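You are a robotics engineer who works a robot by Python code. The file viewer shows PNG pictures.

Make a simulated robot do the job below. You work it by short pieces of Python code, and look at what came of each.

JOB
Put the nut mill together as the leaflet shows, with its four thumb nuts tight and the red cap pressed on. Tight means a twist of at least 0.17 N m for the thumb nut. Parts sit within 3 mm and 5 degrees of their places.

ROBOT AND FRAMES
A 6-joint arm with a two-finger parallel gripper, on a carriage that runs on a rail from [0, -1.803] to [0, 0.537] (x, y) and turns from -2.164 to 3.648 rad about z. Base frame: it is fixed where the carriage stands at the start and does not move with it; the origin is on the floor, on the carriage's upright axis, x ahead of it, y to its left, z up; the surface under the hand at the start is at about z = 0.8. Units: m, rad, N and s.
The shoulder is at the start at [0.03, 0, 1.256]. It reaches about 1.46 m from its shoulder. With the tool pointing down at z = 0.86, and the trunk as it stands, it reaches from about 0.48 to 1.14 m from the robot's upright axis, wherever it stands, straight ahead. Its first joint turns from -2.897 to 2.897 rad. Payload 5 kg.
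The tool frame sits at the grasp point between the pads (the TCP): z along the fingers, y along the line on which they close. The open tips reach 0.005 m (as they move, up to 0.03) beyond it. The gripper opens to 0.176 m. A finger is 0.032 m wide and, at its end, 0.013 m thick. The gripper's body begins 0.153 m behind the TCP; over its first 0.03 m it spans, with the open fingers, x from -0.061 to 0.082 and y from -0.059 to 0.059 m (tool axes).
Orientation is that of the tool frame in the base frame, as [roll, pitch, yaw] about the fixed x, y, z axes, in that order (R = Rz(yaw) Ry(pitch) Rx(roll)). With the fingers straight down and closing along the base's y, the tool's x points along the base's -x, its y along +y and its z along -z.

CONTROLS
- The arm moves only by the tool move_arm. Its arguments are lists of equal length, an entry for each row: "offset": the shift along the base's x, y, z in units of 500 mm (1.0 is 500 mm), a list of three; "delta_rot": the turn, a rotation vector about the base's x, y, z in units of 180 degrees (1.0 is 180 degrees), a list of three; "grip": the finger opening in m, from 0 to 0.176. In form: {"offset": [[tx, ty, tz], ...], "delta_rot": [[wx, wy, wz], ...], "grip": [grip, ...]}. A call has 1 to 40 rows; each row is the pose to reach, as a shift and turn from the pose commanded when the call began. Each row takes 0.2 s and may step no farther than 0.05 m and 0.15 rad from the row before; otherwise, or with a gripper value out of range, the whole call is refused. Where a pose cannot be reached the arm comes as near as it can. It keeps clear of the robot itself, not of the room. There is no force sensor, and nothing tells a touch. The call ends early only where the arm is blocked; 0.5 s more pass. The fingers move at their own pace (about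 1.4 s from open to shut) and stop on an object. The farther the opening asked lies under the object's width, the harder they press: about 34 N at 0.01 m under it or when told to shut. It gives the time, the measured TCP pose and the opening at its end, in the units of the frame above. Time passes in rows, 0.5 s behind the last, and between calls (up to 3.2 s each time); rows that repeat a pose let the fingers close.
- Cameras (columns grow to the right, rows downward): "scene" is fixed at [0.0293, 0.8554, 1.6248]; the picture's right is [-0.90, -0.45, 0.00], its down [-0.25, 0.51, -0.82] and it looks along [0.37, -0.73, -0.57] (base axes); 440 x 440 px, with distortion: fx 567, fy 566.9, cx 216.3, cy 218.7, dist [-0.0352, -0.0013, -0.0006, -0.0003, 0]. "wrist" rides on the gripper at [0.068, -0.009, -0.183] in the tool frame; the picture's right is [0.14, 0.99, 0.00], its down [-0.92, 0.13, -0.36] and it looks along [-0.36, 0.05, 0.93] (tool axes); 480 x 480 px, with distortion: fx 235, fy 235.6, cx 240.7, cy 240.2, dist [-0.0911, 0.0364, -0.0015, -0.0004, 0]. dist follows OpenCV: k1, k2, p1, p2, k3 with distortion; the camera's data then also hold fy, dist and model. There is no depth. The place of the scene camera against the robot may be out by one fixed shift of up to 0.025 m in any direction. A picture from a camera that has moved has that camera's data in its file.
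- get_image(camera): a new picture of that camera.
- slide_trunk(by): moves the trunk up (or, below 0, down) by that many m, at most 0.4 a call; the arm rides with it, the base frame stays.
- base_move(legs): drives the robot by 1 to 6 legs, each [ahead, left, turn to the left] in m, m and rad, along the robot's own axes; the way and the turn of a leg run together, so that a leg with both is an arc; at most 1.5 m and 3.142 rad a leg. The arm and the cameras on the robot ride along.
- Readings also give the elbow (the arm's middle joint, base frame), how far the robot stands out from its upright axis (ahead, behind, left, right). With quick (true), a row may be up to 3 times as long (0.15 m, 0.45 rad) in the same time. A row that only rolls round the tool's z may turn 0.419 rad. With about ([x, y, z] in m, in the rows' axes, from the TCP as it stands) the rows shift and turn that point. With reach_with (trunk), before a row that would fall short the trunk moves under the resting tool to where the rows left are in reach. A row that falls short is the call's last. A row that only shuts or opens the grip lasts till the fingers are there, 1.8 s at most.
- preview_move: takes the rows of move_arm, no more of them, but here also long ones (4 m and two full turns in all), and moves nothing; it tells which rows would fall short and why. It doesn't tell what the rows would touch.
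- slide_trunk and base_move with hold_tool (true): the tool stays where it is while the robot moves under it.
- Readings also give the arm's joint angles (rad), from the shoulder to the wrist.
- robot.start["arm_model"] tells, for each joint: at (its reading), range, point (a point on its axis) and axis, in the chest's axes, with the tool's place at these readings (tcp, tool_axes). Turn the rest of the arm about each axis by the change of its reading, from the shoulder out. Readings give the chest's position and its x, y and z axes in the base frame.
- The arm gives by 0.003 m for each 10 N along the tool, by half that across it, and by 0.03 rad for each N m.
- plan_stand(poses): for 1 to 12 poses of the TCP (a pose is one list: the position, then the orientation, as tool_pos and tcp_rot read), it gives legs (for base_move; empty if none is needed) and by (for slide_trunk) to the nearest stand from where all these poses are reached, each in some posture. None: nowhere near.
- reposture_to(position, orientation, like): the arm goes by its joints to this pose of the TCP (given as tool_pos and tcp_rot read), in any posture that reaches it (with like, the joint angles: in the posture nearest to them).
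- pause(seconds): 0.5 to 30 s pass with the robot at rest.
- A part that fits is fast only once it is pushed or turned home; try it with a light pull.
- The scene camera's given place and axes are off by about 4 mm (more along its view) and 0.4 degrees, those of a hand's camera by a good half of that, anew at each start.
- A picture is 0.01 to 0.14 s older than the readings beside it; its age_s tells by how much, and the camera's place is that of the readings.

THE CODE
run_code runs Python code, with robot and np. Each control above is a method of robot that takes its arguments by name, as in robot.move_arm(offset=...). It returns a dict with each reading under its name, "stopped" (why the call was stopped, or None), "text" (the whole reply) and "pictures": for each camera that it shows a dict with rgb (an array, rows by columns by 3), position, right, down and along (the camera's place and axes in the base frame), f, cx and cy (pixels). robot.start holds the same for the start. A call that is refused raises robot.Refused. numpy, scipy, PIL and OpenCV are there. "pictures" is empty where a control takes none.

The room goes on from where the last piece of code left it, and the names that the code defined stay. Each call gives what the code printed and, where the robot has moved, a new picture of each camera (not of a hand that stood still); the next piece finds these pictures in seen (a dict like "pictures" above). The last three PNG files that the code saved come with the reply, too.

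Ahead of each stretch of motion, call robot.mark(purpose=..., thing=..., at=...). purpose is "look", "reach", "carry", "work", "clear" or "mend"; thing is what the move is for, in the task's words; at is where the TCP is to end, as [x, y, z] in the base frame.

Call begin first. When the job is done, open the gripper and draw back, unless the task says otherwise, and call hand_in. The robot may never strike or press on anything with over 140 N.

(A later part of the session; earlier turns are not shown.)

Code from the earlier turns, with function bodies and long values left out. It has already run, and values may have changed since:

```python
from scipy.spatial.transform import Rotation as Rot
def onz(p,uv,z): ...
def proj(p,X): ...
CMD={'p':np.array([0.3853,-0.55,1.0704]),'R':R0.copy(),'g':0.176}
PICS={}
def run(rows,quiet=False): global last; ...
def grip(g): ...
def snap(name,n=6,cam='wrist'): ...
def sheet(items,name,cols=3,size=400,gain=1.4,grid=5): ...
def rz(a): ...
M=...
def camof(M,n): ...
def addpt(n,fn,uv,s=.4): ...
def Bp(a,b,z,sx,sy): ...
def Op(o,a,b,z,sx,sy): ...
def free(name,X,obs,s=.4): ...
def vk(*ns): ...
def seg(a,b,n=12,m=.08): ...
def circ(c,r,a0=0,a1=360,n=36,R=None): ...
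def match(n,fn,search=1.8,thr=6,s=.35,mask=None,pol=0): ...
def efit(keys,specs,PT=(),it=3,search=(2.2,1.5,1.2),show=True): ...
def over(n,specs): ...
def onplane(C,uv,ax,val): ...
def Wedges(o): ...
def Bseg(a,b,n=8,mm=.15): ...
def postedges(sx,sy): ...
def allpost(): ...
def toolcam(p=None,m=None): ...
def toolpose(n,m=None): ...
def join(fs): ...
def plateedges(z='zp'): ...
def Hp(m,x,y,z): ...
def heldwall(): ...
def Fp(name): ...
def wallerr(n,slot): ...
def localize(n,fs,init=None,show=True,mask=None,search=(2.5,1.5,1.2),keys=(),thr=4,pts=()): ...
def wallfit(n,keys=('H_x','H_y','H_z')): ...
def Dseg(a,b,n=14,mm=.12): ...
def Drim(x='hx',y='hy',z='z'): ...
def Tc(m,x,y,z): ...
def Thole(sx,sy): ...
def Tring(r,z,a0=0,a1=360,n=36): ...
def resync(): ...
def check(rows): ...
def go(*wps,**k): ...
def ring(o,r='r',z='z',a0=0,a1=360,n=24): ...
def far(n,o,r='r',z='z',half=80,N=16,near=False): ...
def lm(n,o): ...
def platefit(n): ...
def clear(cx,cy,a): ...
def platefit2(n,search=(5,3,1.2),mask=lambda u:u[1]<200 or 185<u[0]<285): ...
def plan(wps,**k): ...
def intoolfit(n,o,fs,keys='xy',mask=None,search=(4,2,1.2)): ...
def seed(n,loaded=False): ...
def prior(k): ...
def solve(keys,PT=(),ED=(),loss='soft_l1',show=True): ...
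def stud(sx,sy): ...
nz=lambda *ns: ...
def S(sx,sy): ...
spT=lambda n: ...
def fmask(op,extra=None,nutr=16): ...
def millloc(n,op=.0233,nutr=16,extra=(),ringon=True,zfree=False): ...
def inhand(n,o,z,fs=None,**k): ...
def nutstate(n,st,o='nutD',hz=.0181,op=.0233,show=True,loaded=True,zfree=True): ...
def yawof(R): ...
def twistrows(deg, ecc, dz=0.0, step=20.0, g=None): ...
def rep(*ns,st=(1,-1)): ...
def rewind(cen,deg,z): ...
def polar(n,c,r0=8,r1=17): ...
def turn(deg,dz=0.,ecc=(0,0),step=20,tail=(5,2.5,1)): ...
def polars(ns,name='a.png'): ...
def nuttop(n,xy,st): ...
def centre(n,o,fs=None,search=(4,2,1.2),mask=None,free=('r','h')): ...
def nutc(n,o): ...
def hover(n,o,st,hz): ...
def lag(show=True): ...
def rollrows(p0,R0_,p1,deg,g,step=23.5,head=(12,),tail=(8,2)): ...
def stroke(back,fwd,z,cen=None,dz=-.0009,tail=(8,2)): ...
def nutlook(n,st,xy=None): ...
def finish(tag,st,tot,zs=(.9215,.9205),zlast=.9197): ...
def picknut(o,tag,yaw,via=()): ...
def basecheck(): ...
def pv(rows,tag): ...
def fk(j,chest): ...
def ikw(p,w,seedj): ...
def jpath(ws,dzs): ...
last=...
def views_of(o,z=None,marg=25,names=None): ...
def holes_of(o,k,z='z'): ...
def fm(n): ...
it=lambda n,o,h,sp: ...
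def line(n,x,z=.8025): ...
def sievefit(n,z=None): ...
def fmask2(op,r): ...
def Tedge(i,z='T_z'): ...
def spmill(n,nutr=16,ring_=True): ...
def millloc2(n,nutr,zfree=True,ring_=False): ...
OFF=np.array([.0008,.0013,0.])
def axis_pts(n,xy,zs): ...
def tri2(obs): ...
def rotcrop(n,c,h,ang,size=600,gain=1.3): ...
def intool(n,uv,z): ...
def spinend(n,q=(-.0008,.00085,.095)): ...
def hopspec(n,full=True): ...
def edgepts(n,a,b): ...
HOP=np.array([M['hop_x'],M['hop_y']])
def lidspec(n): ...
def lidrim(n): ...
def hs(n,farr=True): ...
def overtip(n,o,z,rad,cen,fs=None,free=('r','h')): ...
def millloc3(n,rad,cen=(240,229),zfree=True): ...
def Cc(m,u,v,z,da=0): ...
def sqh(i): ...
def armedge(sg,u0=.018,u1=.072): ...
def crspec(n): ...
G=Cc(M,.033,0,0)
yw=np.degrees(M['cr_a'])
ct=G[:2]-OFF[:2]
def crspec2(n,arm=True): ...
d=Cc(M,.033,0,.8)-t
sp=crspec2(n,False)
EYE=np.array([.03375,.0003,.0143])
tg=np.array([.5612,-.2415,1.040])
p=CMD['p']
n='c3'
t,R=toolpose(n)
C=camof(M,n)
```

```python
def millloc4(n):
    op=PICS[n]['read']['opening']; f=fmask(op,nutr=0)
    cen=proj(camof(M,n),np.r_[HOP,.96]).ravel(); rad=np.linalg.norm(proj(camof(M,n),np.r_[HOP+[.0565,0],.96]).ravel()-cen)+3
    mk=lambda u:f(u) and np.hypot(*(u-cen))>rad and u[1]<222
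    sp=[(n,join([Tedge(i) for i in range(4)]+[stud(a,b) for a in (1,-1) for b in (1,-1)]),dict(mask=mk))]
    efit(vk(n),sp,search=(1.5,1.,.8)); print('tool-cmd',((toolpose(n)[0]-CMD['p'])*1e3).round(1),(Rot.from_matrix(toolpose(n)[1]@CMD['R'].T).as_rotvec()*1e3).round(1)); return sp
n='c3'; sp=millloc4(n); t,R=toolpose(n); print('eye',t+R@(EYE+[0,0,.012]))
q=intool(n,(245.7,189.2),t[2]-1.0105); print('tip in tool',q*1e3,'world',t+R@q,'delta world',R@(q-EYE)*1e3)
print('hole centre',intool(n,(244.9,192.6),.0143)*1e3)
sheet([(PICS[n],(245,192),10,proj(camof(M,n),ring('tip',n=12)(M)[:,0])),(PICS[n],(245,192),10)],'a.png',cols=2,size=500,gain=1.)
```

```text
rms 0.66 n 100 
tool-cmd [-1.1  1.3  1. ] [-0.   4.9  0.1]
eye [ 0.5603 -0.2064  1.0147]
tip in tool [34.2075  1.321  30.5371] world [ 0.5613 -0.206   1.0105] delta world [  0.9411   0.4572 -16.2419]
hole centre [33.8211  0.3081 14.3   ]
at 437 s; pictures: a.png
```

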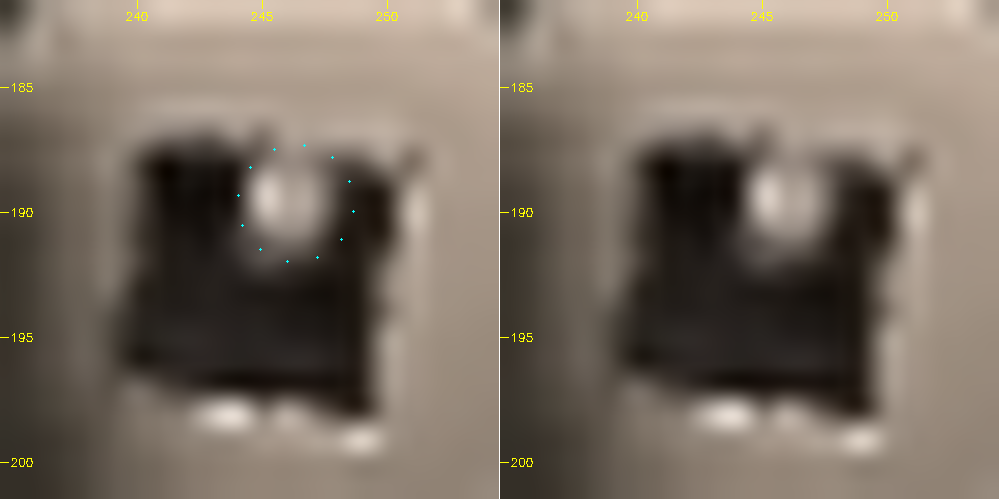

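```python
p=CMD['p']+[.0010,.0001,0]; go(dict(p=p+[0,0,-.002],v=.003),dict(p=p+[0,0,-.0115],v=.004))
n='c4'; snap(n); seed(n); sp=millloc4(n); t,R=toolpose(n); print('eye',t+R@(EYE+[0,0,.012]))
sheet([(PICS['c3'],(245,192),16),(PICS[n],(245,192),16,proj(camof(M,n),ring('tip',n=12)(M)[:,0])),(PICS[n],(245,192),16)],'a.png',cols=3,size=560,gain=1.3)
```

```text
t 438.4 rows 4 pos [0.5606, -0.2428, 1.0277] err mm [-1.6 -1.4 -0.8] rot mrad [ 0.   3.6 -1.8] open 0.0143 j [0.426, 0.52, 0.0, 2.227, -0.005, 0.398, 1.15] chest z 1.238  
rms 0.61 n 100 
tool-cmd [-0.3  1.4  0.5] [-0.1  4.4  0.2]
eye [ 0.5621 -0.2063  1.0027]
at 438 s; pictures: scene, wrist, a.png
```

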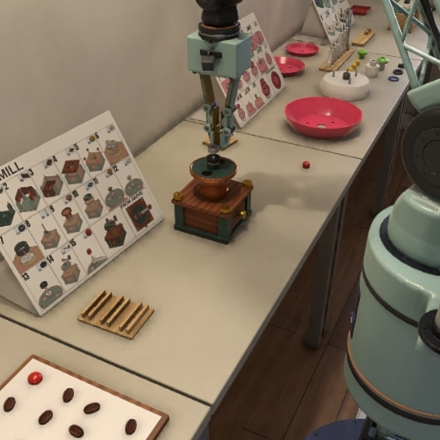

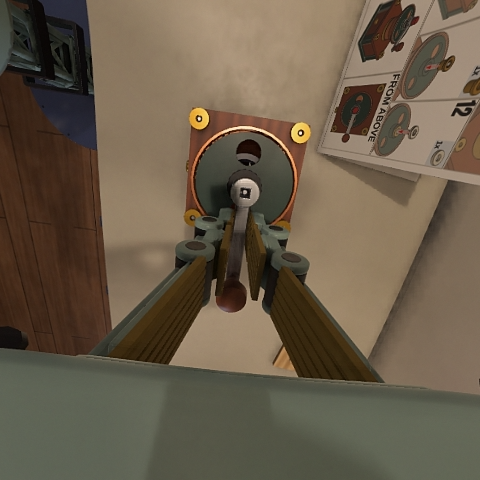

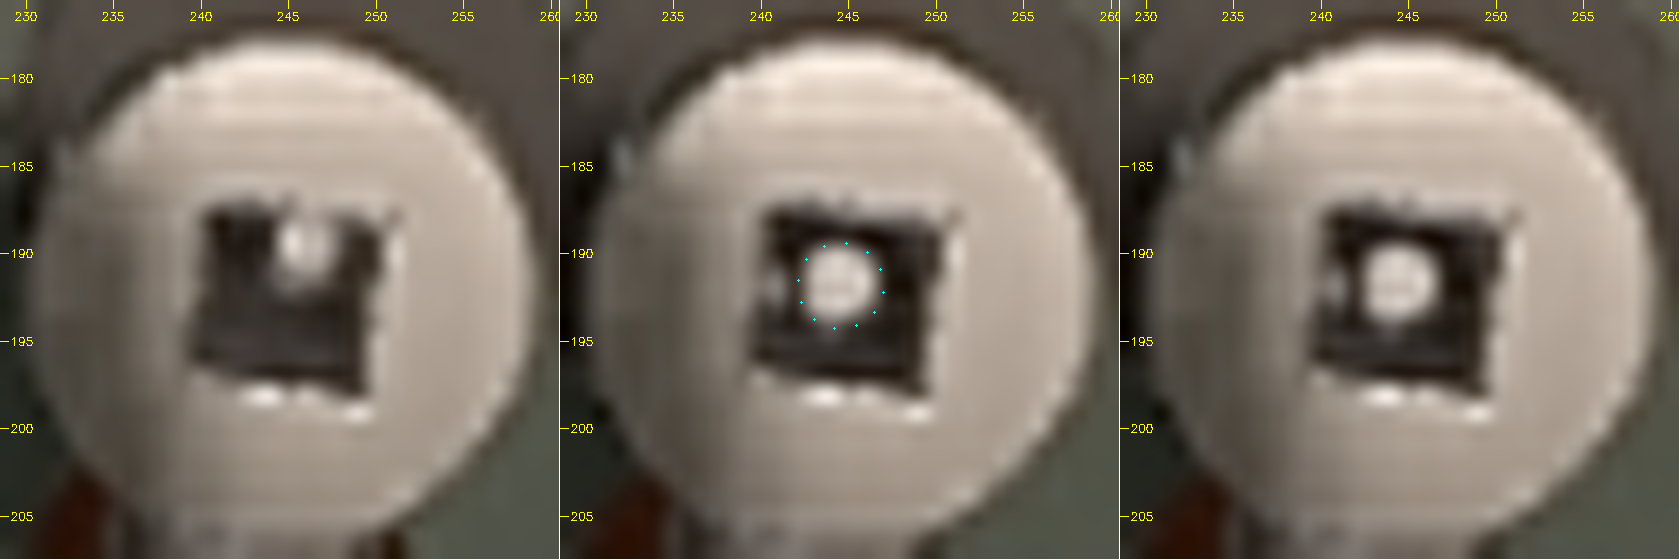

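```python
p=CMD['p']+[-.0002,0,0]; go(dict(p=p+[0,0,-.0075],v=.003))
n='c5'; snap(n); seed(n,True); sp=millloc4(n); t,R=toolpose(n); print('eye',t+R@(EYE+[0,0,.012]))
sheet([(PICS['c4'],(245,192),18),(PICS[n],(245,192),18),(PICS['c4'],(232,295),24),(PICS[n],(232,295),24)],'a.png',cols=4,size=460,gain=1.3)
```

```text
t 439.4 rows 3 pos [0.5606, -0.2421, 1.022] err mm [-1.4 -0.7  1. ] rot mrad [-1.   3.6 -1.8] open 0.0143 j [0.426, 0.532, 0.0, 2.229, -0.007, 0.384, 1.152] chest z 1.238  
rms 0.59 n 104 
tool-cmd [-0.2  1.9  0.1] [-0.4  4.1  0.5]
eye [ 0.562  -0.2058  0.9948]
at 439 s; pictures: scene, wrist, a.png
```

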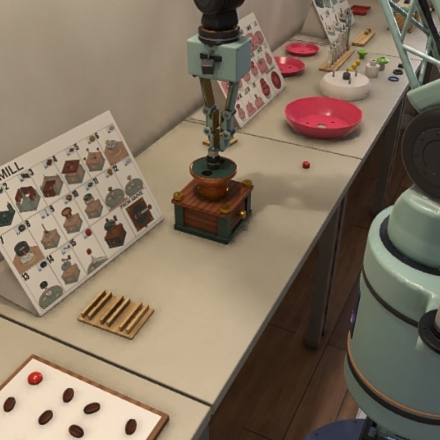

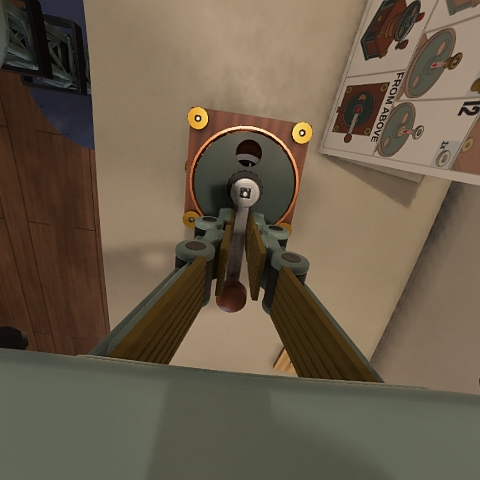

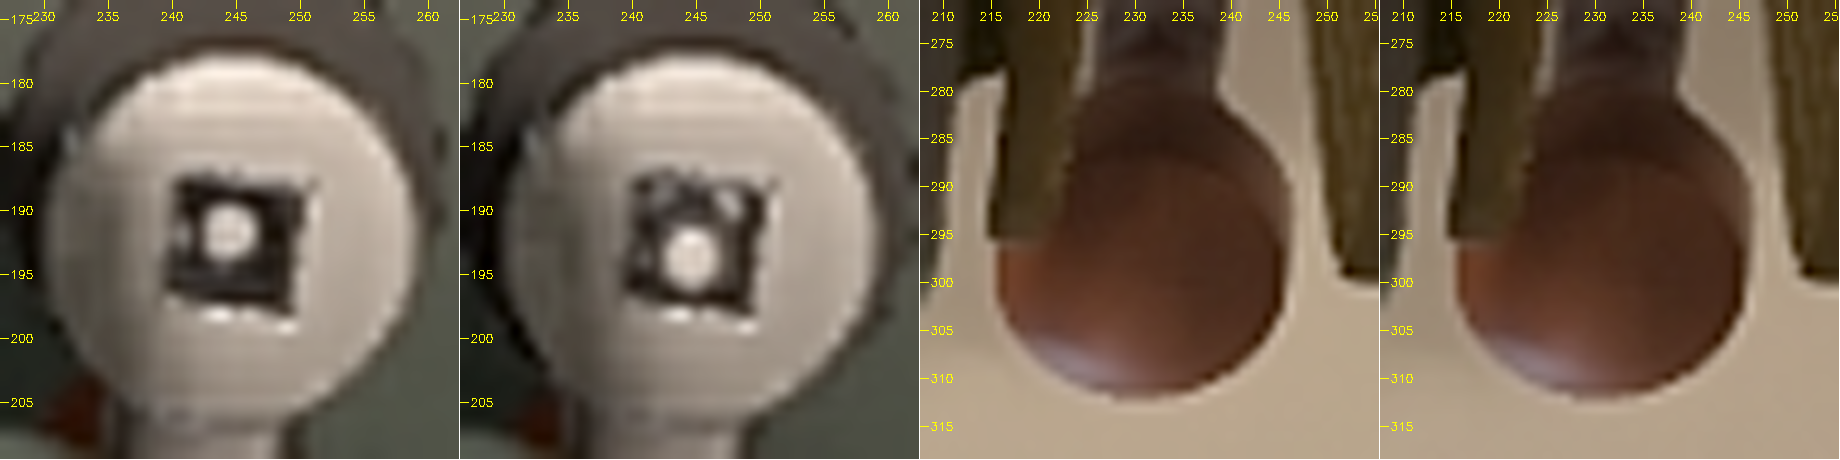

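```python
p=CMD['p']+[-.0001,-.0003,0]; go(dict(p=p+[0,0,-.0082],v=.003))
n='c6'; snap(n); seed(n,True); sp=millloc4(n); t,R=toolpose(n); print('eye',t+R@(EYE+[0,0,.012]))
sheet([(PICS['c5'],(245,192),18),(PICS[n],(245,192),18),(PICS['c5'],(232,295),24),(PICS[n],(232,295),24)],'a.png',cols=4,size=460,gain=1.3)
```

```text
t 440.1 rows 3 pos [0.5609, -0.2417, 1.0149] err mm [-1.   0.   2.1] rot mrad [2.  5.6 0.2] open 0.0143 j [0.426, 0.543, 0.0, 2.231, -0.003, 0.374, 1.147] chest z 1.2381  
rms 0.62 n 102 
tool-cmd [0.6 2.1 1.8] [2.1 5.8 1.9]
eye [ 0.5625 -0.2058  0.9884]
at 440 s; pictures: scene, wrist, a.png
```

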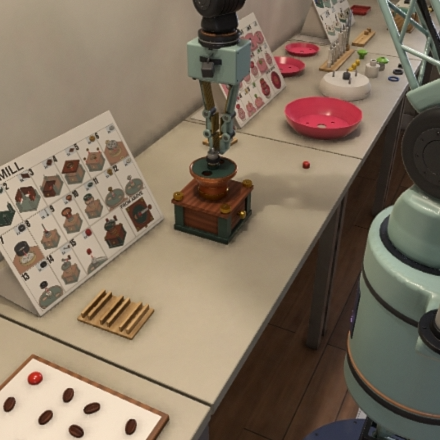

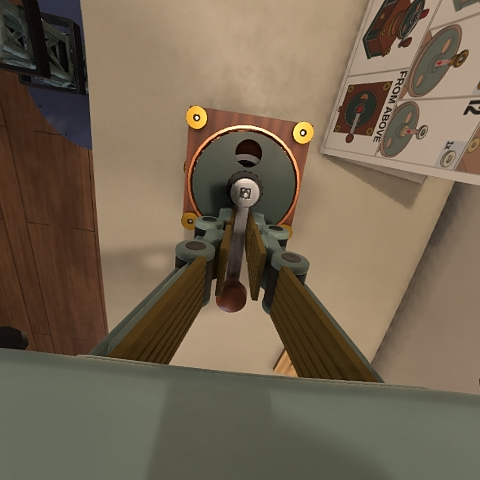

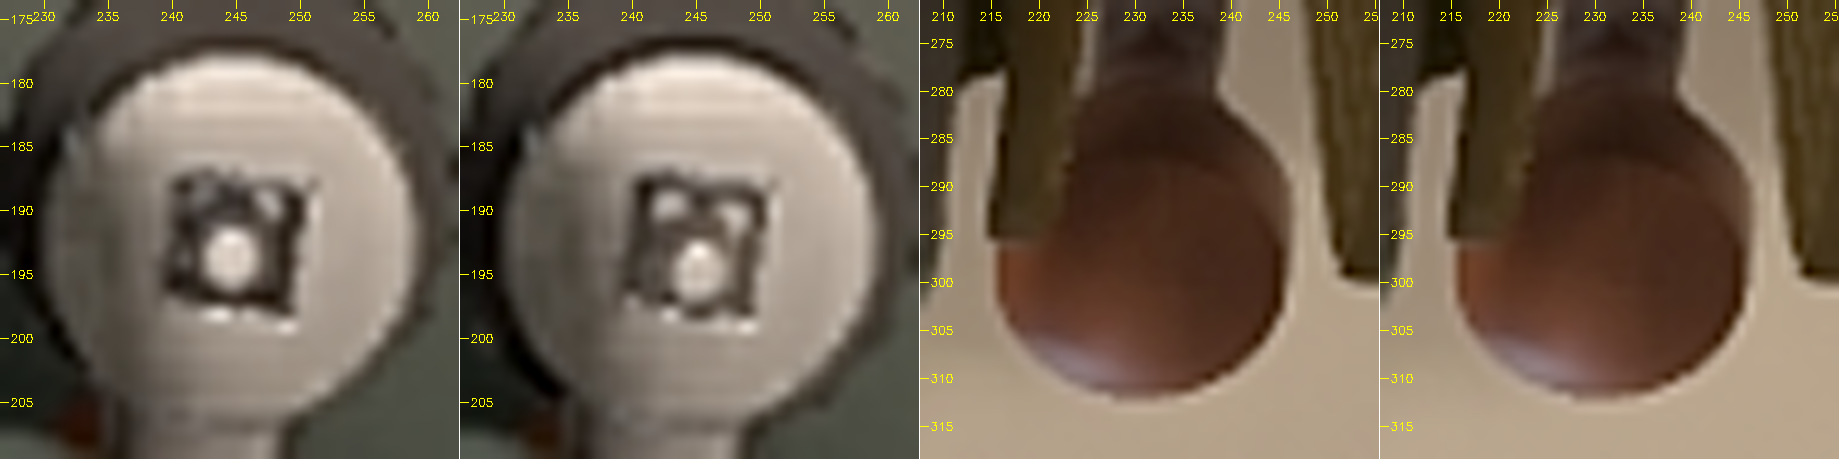

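```python
robot.mark(purpose='clear',thing='crank',at=[*CMD['p'][:2],1.07])
p=CMD['p']+[0,-.0002,.0016]; run([(p,CMD['R'],0.),(p,CMD['R'],.034)])
n='c7'; snap(n); seed(n); sp=millloc4(n); t,R=toolpose(n); print(t)
its=[(PICS['c6'],(245,192),18),(PICS[n],(245,192),18),(PICS['c6'],(232,295),24),(PICS[n],(232,295),24)]
for n in ['c1','c2','a2','sc8']:
    C=camof(M,n); X=np.array([.448,-.582,.81]); c=proj(C,X).ravel(); dist=np.linalg.norm(X-C['position'])
    its.append((PICS[n],c,int(.018*C['f']/dist*1.25)+2))
sheet(its,'a.png',cols=4,size=460,gain=1.3)
```

```text
t 441.0 rows 2 pos [0.5609, -0.2424, 1.0143] err mm [-1.  -0.5 -0.1] rot mrad [-1.   1.6  0.2] open 0.0339 j [0.426, 0.541, 0.0, 2.234, -0.005, 0.367, 1.148] chest z 1.238  
rms 0.67 n 92 
tool-cmd [-0.2  2.1  0.3] [-0.7  2.1  1.3]
[ 0.5617 -0.2398  1.0147]
at 441 s; pictures: scene, wrist, a.png
```

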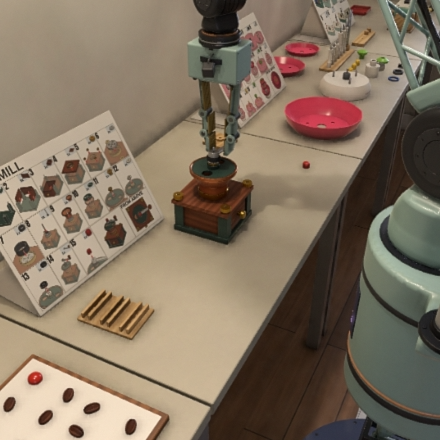

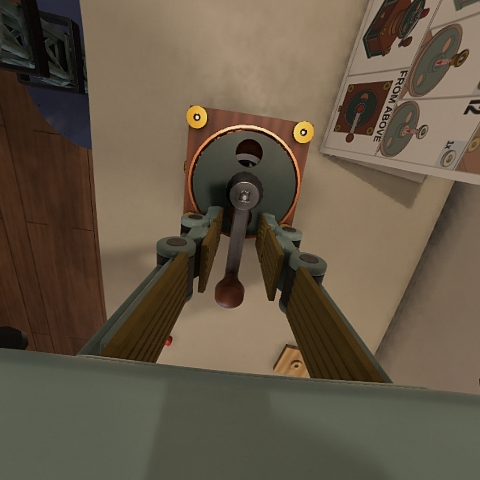

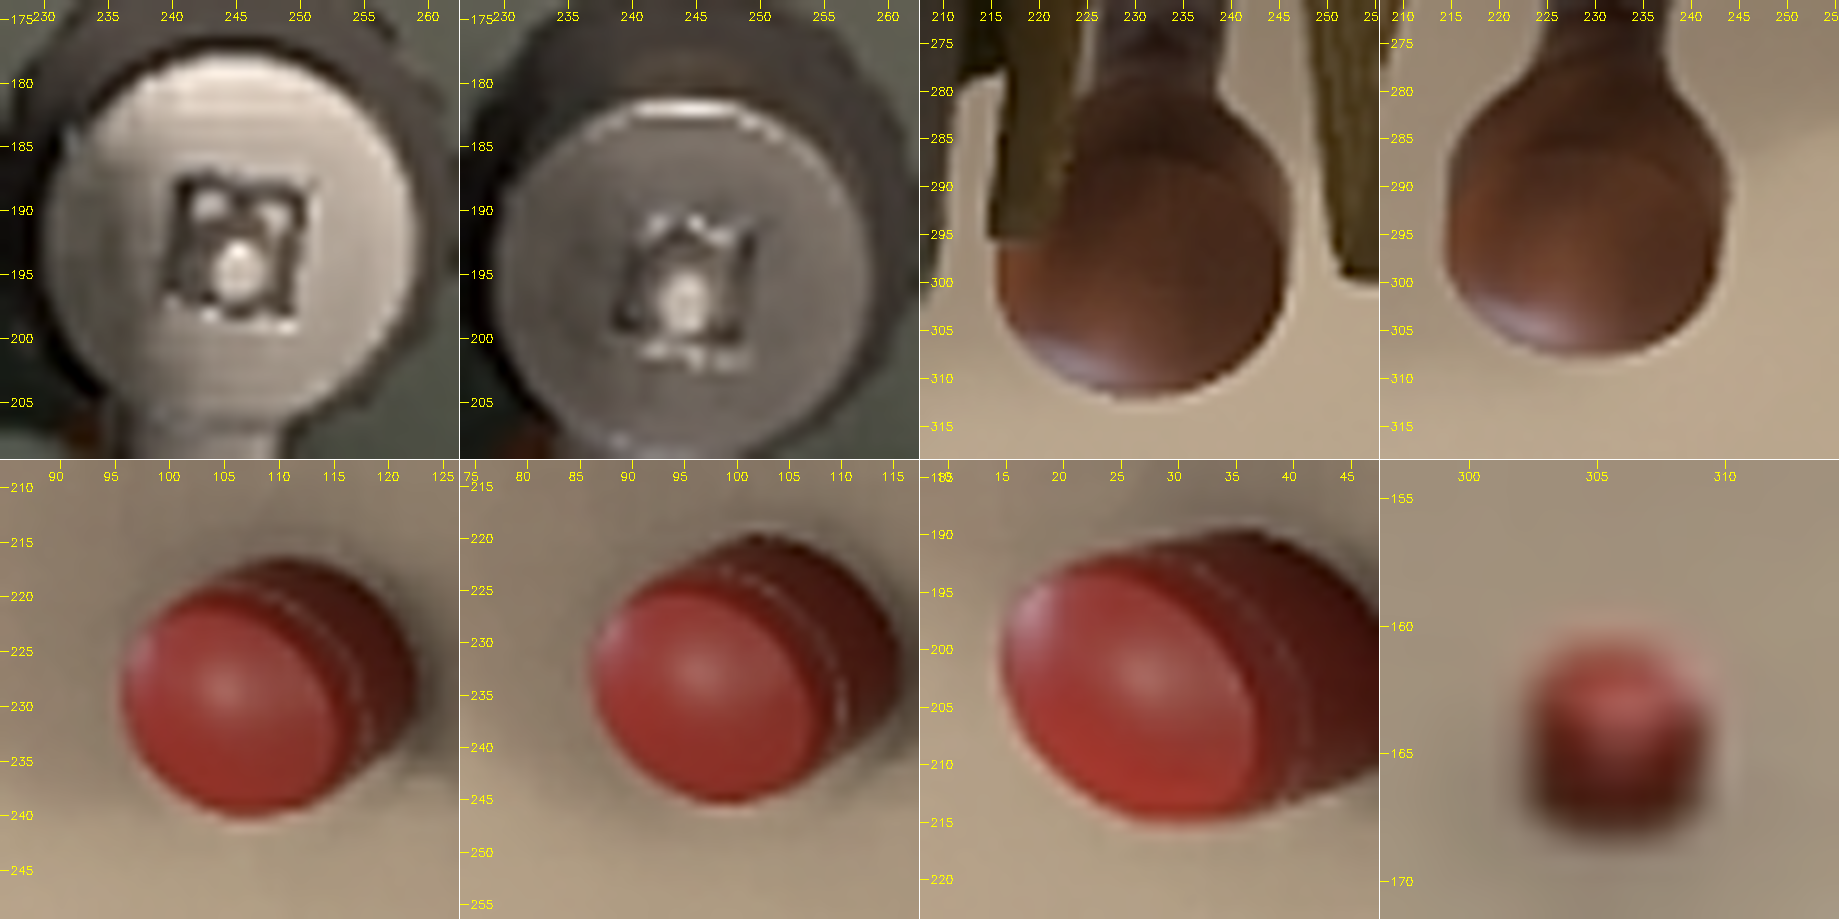

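```python
s=snap('sc_c7',12,'scene')
sheet([(PICS['c6'],(240,235),85),(PICS['c7'],(240,235),85),(s,(218,155),30)],'a.png',cols=3,size=640,gain=1.6)
for n,uv,z in [('c6',(245.2,194.9),1.0105),('c7',(244.1,197.1),1.0105),('c6',(244.8,192.4),1.0),('c7',(243.9,196.0),1.0)]:
    print(n,onz(camof(M,n),uv,z))
```

```text
c6 [ 0.5627 -0.2059  1.0105]
c7 [ 0.5613 -0.2079  1.0105]
c6 [ 0.5625 -0.2057  1.    ]
c7 [ 0.5615 -0.209   1.    ]
at 441 s; pictures: a.png
```

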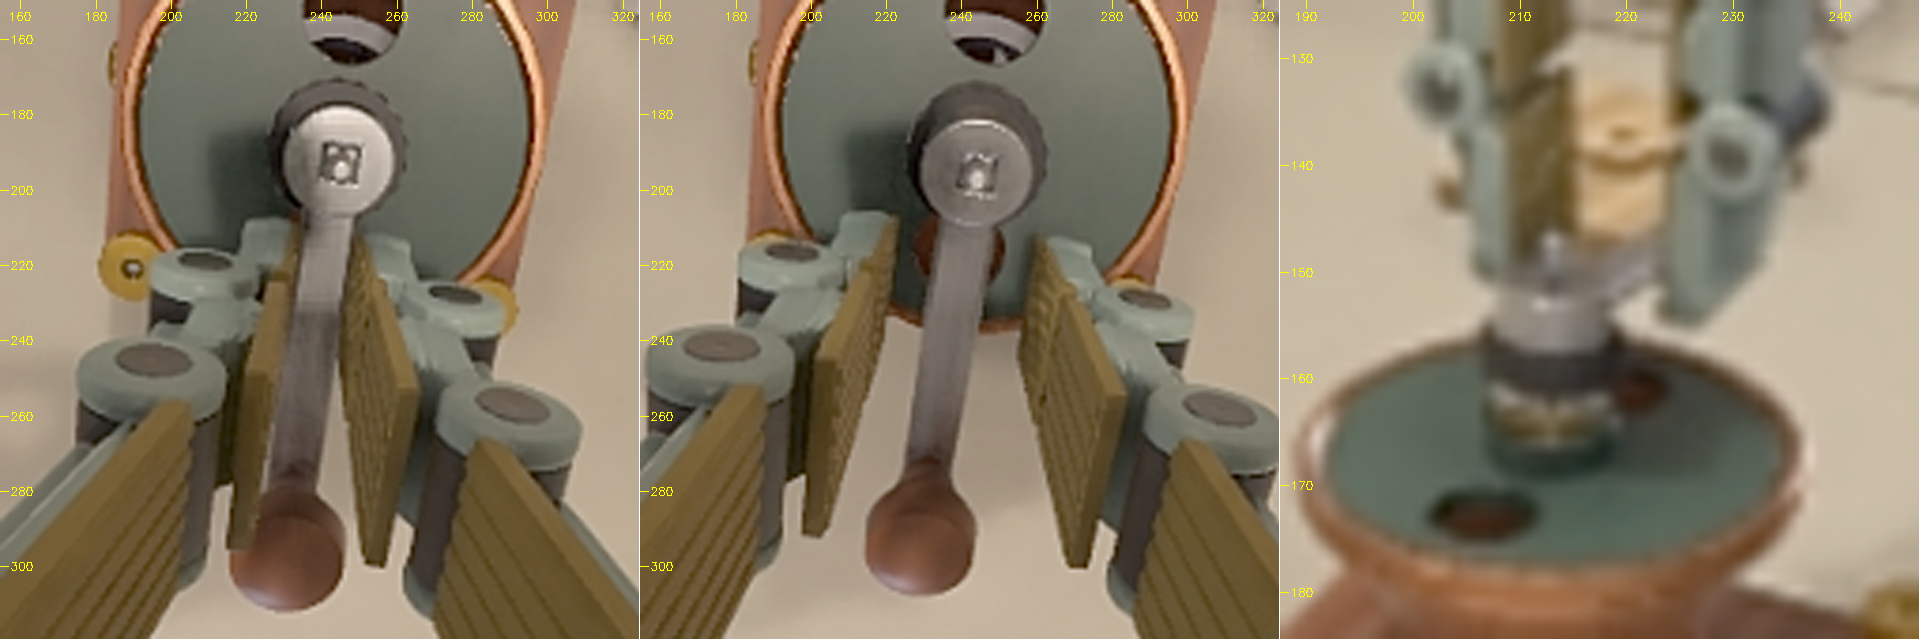

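```python
M.update(cap_x=.448,cap_y=-.582,cap_z=.8165,cap_r=.0095,cap_z0=.8013,cap_r0=.0095)
views=['c1','c2','a1','a2','u1','u2']
def capspec(n): return (n,join([far(n,'cap','r0','z0',half=65,N=12,near=True),far(n,'cap',half=65,N=12)]),{})
sp=[capspec(n) for n in views]
efit(['cap_x','cap_y','cap_z','cap_r','cap_r0'],sp,search=(3,2,1.2),it=4)
its=[]
for n in views+['sc8','k3']:
    C=camof(M,n); X=np.array([M['cap_x'],M['cap_y'],.81]); c=proj(C,X).ravel(); dist=np.linalg.norm(X-C['position'])
    its.append((PICS[n],c,int(.018*C['f']/dist*1.4)+3,np.vstack([over(n,[capspec(n)]),proj(C,ring('cap')(M)[:,0])])))
sheet(its,'a.png',cols=4,size=460,gain=1.3)
```

```text
rms 1.16 n 123 cap_x=447.3±0.1, cap_y=-579.4±0.1, cap_z=815.7±0.3, cap_r=9.5±0.2, cap_r0=10.7±0.1
at 441 s; pictures: a.png
```

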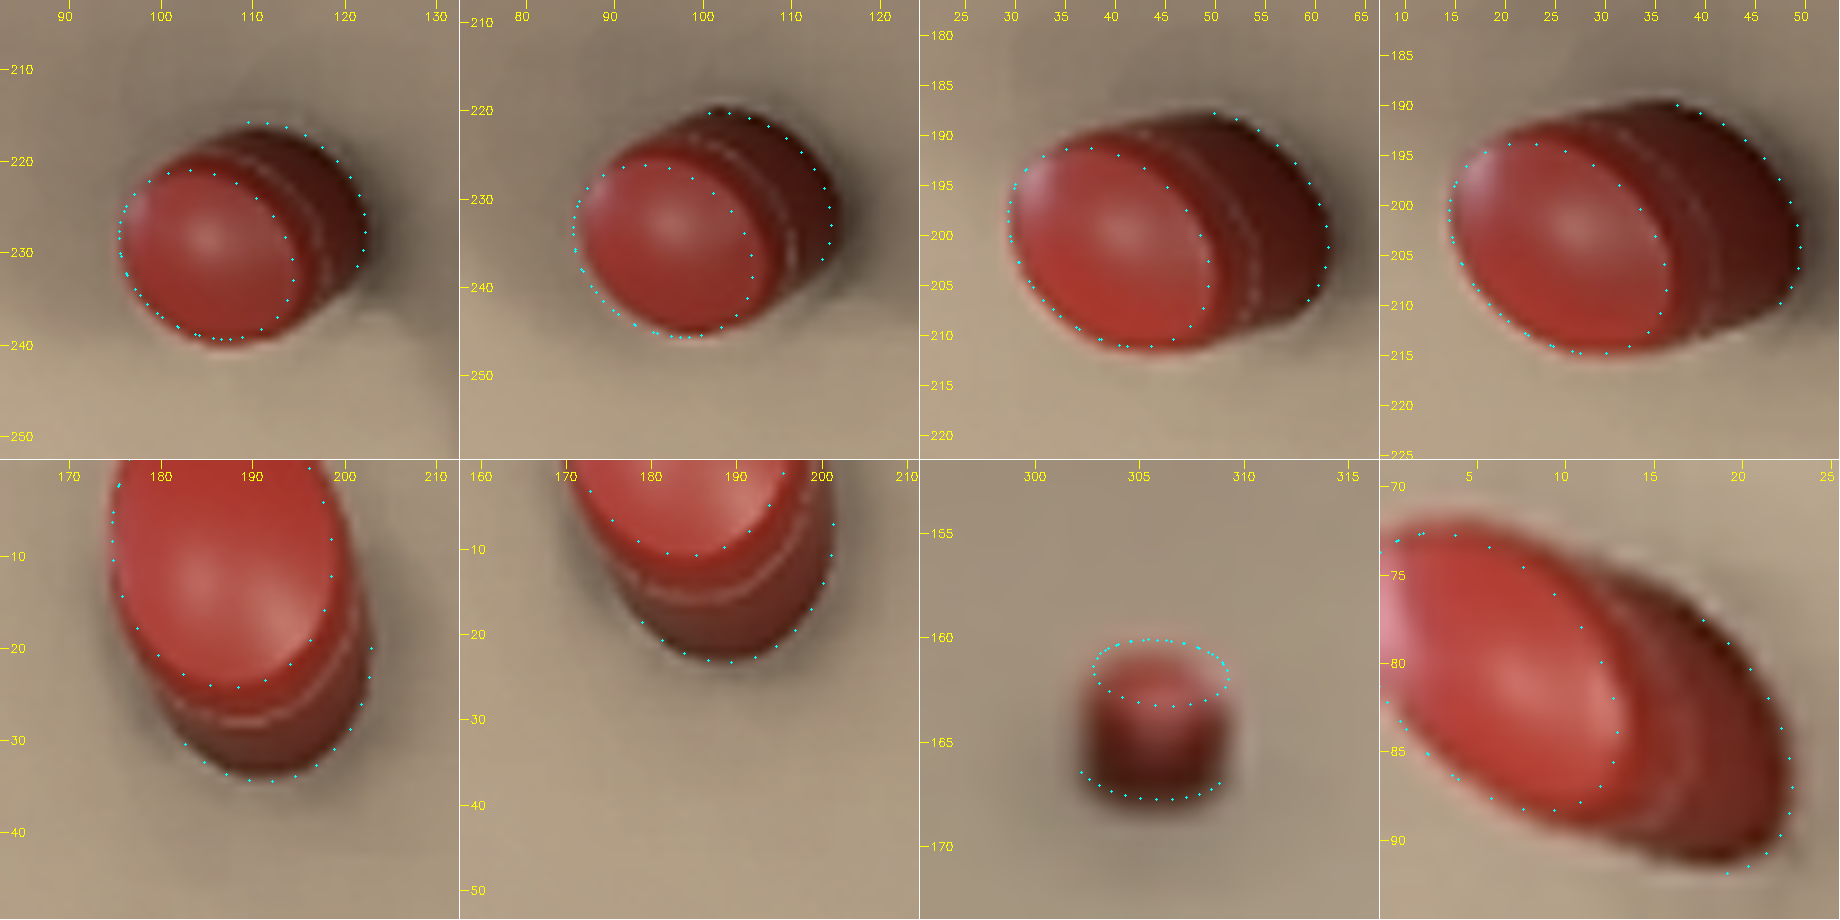

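```python
ct=np.array([.4473-.0003,-.5797-.0016]); p=CMD['p']
robot.mark(purpose='reach',thing='red cap',at=[*ct,.831])
go(dict(p=[p[0],p[1],1.068],g=.034,r=.015),dict(p=[.515,-.37,1.06],g=.036),dict(p=[ct[0]+.003,ct[1]+.008,.91]),dict(p=[ct[0],ct[1],.853],v=.025),rad=.04)
n='q1'; snap(n); seed(n); t,R=toolpose(n)
sp=[capspec(n)]
sheet([(PICS[n],(240,222),26,np.vstack([over(n,sp)])),(PICS[n],(240,222),26)],'a.png',cols=2,size=600,gain=1.5)
```

```text
t 444.7 rows 16 pos [0.4472, -0.5823, 0.8532] err mm [ 0.2 -1.   0.2] rot mrad [2.  2.6 4.2] open 0.0362 j [0.948, 0.874, 0.0, 1.951, -0.005, 0.319, 0.623] chest z 1.2381
at 445 s; pictures: scene, wrist, a.png
```

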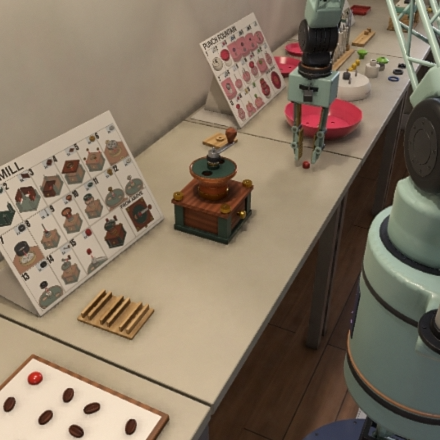

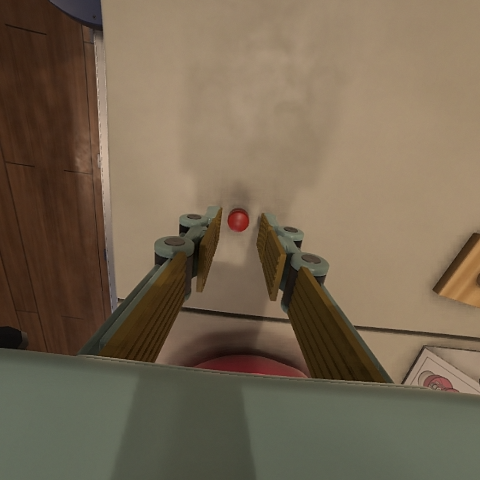

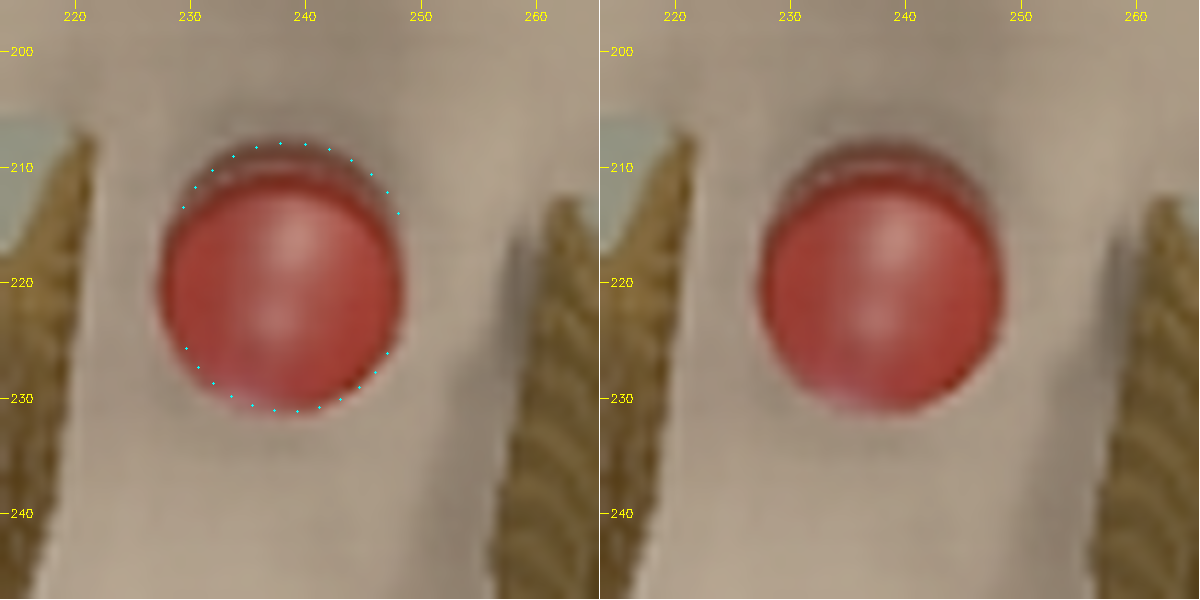

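```python
n='q1'; efit(['cap_x','cap_y','cap_r','cap_r0'],[capspec(n)],search=(1.5,1.2,1.)); t,R=toolpose(n); d=Fp('cap')(M)-t; print(d*1e3)
s=snap('sc_q1',16,'scene')
tg=CMD['p']+[(d[0]-.0003)*.85,d[1]*.85,0]; tg[2]=.8312
go(dict(p=tg,v=.012)); grip(0.)
n='q2'; snap(n); seed(n,True); sp=[(n,capspec(n)[1],dict(mask=fmask(last['opening'],nutr=0)))]
efit(['cap_x','cap_y'],sp,search=(2,1.2,1.)); t,R=toolpose(n); CAP=(np.array([M['cap_x'],M['cap_y'],.8013])-t)@R; print(t,CAP*1e3)
C=camof(M,'sc_q1')
lev=np.array([[.5616,-.2064-u,.9882+h] for u,h in [(0,.012),(0,.0223),(.089,.005),(.089,.039),(.05,.005)]])
sheet([(PICS[n],(240,224),22,over(n,sp)),(PICS[n],(240,224),22),(s,(220,148),24,proj(C,lev))],'a.png',cols=3,size=620,gain=1.5)
```

```text
rms 0.32 n 28 cap_x=446.6±0.1, cap_y=-579.2±0.4, cap_r=10.1±0.3, cap_r0=10.8±0.3
[ -1.522    0.7912 -37.5111]
t 445.6 rows 3 pos [0.4457, -0.5802, 0.8312] err mm [0.2 0.4 0. ] rot mrad [-0.   2.6  4.2] open 0.0364 j [0.949, 0.906, 0.0, 1.95, -0.007, 0.288, 0.625] chest z 1.238  
t 446.3 rows 1 pos [0.4441, -0.5811, 0.8317] err mm [-1.4 -0.5  0.5] rot mrad [-0.   2.6  4.2] open 0.0213 j [0.949, 0.906, 0.0, 1.95, -0.007, 0.288, 0.625] chest z 1.2381  
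rms 0.42 n 15 cap_x=445.7±0.2, cap_y=-578.8±0.1
[ 0.4456 -0.5793  0.8315] [ 0.4839  0.1542 30.159 ]
at 446 s; pictures: scene, wrist, a.png
```

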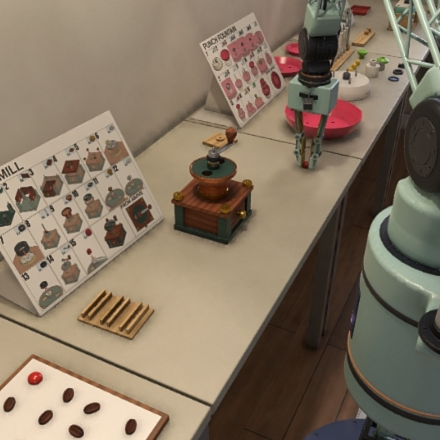

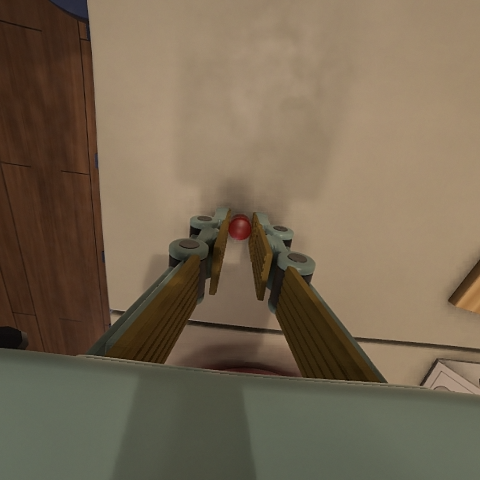

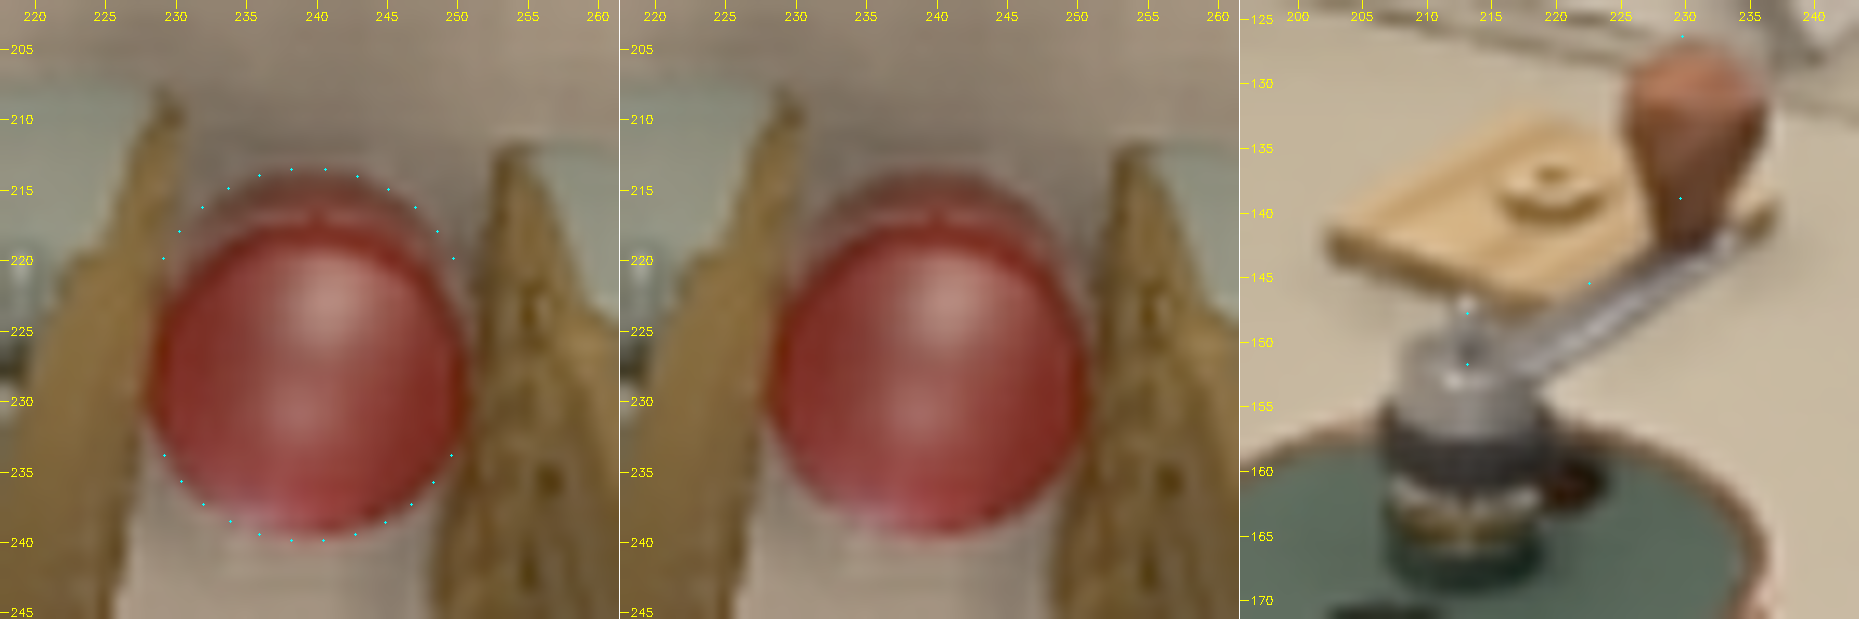

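```python
tg=np.array([.5614,-.2255,1.050]); p=CMD['p']
robot.mark(purpose='carry',thing='red cap',at=[.5614,-.2095,1.036])
go(dict(p=[p[0]+.002,p[1]+.005,.90]),dict(p=[.51,-.375,1.07]),dict(p=[.553,-.255,1.068],r=.012),dict(p=tg,v=.015),rad=.04)
n='q3'; snap(n); seed(n); sp=millloc4(n); t,R=toolpose(n); print(t)
M.update(tip_x=.5613,tip_y=-.2079,tip_z=1.0105,tip_r=.0021)
efit(['tip_x','tip_y'],[(n,ring('tip',n=12),{})],search=(1.2,1.,.8))
C=camof(M,n)
sheet([(PICS[n],(243,190),85,over(n,sp)),(PICS[n],(241,214),28,np.vstack([proj(C,ring('tip',n=12)(M)[:,0]),proj(C,circ(t+R@CAP,.0108)[:,0])])),(PICS[n],(241,214),28)],'a.png',cols=3,size=620,gain=1.3)
```

```text
t 450.0 rows 16 pos [0.5617, -0.2244, 1.0503] err mm [0.3 1.1 0.3] rot mrad [-2.   3.6  2.2] open 0.0213 j [0.398, 0.48, 0.0, 2.231, -0.007, 0.433, 1.175] chest z 1.238  
rms 0.73 n 102 
tool-cmd [0.5 3.3 1.1] [-0.9  3.3  3.2]
[ 0.5619 -0.2222  1.0511]
rms 1.09 n 14 tip_x=562.1±0.2, tip_y=-208.2±0.2
at 450 s; pictures: scene, wrist, a.png
```

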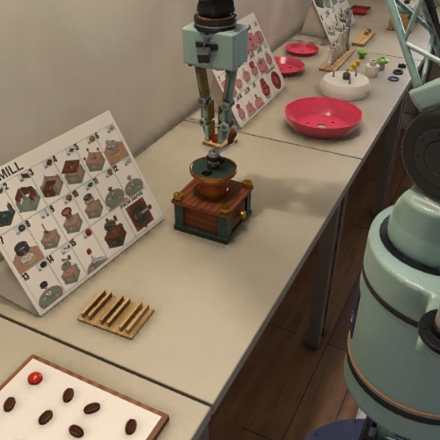

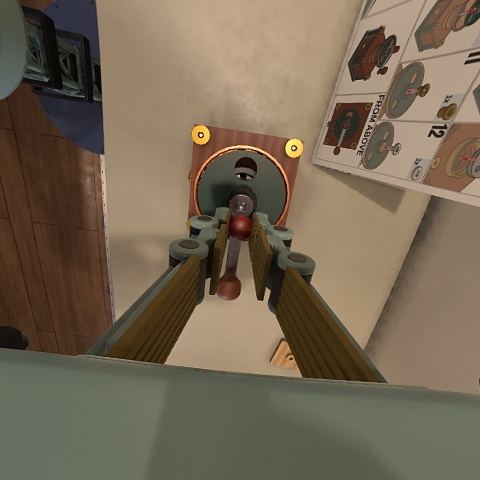

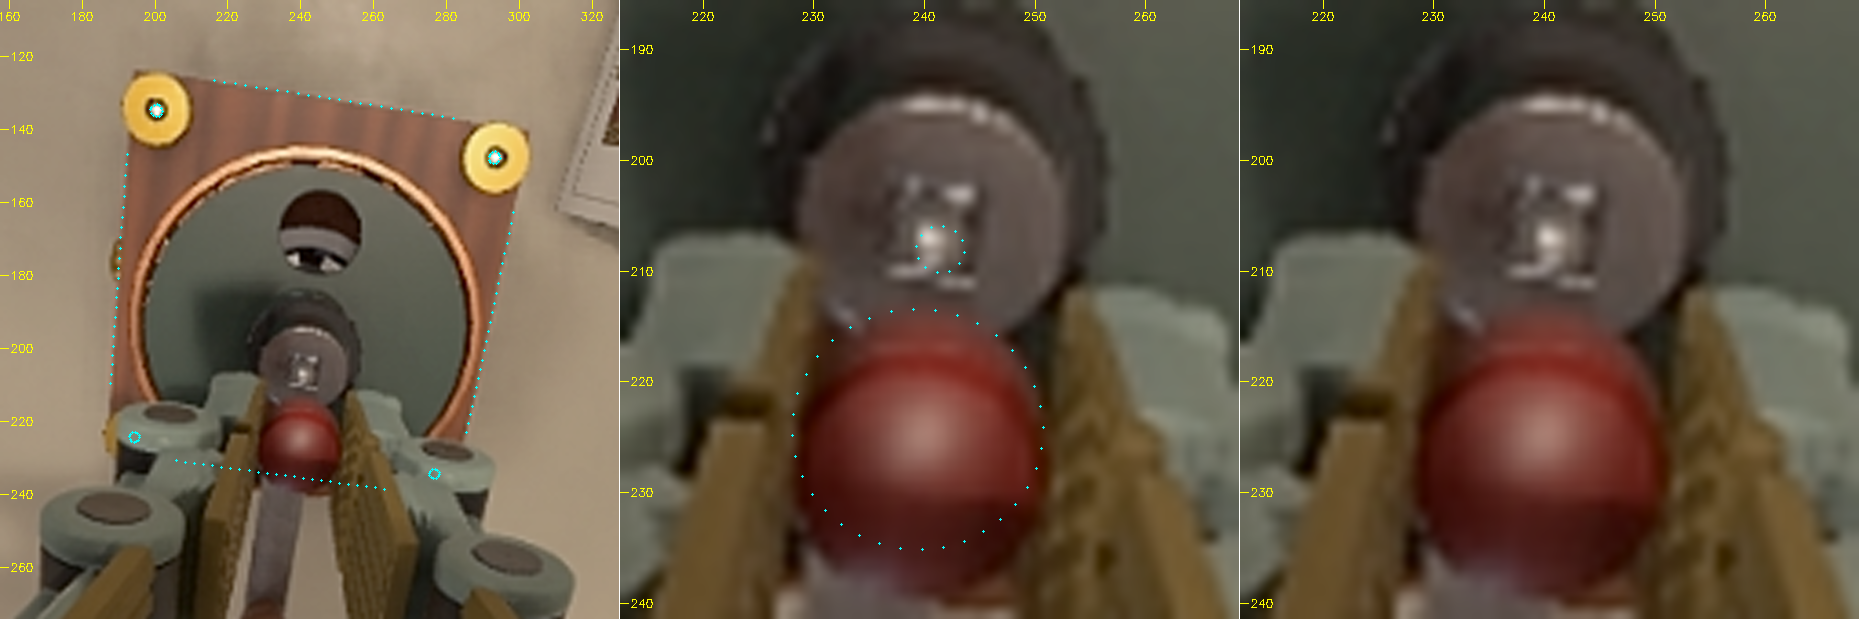

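```python
print(onz(camof(M,'q3'),(240.5,207.7),1.0105))
TIP2=np.array([.5613,-.2079,1.0105]); t,R=toolpose('q3'); d=TIP2-(t+R@CAP); print(d*1e3)
p=CMD['p']; go(dict(p=[p[0]+d[0]*.8,p[1]+d[1]+.0004,1.0465],v=.008),dict(p=[p[0]+d[0]*.8,p[1]+d[1]+.0004,1.0428],v=.004))
def capchk(n,loaded=False,prev=None):
    snap(n); seed(n,loaded); sp=millloc4(n); t,R=toolpose(n); X=t+R@CAP; print('tool',t,'cap bottom - tip',((X-TIP2)*1e3).round(2))
    C=camof(M,n); s=snap('sc_'+n,12,'scene')
    sheet([(PICS[n],(243,195),85,over(n,sp)),(PICS[n],(240,222),24,proj(C,circ(X,.0108)[:,0])),(s,(218,146),20)],'a.png',cols=3,size=620,gain=1.4)
capchk('q4')
```

```text
[ 0.5611 -0.208   1.0105]
[ -0.6926  13.8217 -10.4582]
t 451.1 rows 4 pos [0.5615, -0.2112, 1.0428] err mm [0.7 0.1 0. ] rot mrad [-0.   3.6  2.2] open 0.0213 j [0.379, 0.489, 0.0, 2.246, -0.003, 0.408, 1.192] chest z 1.238  
rms 0.58 n 95 
tool-cmd [0.7 2.  0.1] [0.4 4.2 3.6]
tool [ 0.5615 -0.2093  1.0429] cap bottom - tip [ 0.26 -0.91  2.2 ]
at 451 s; pictures: scene, wrist, a.png
```

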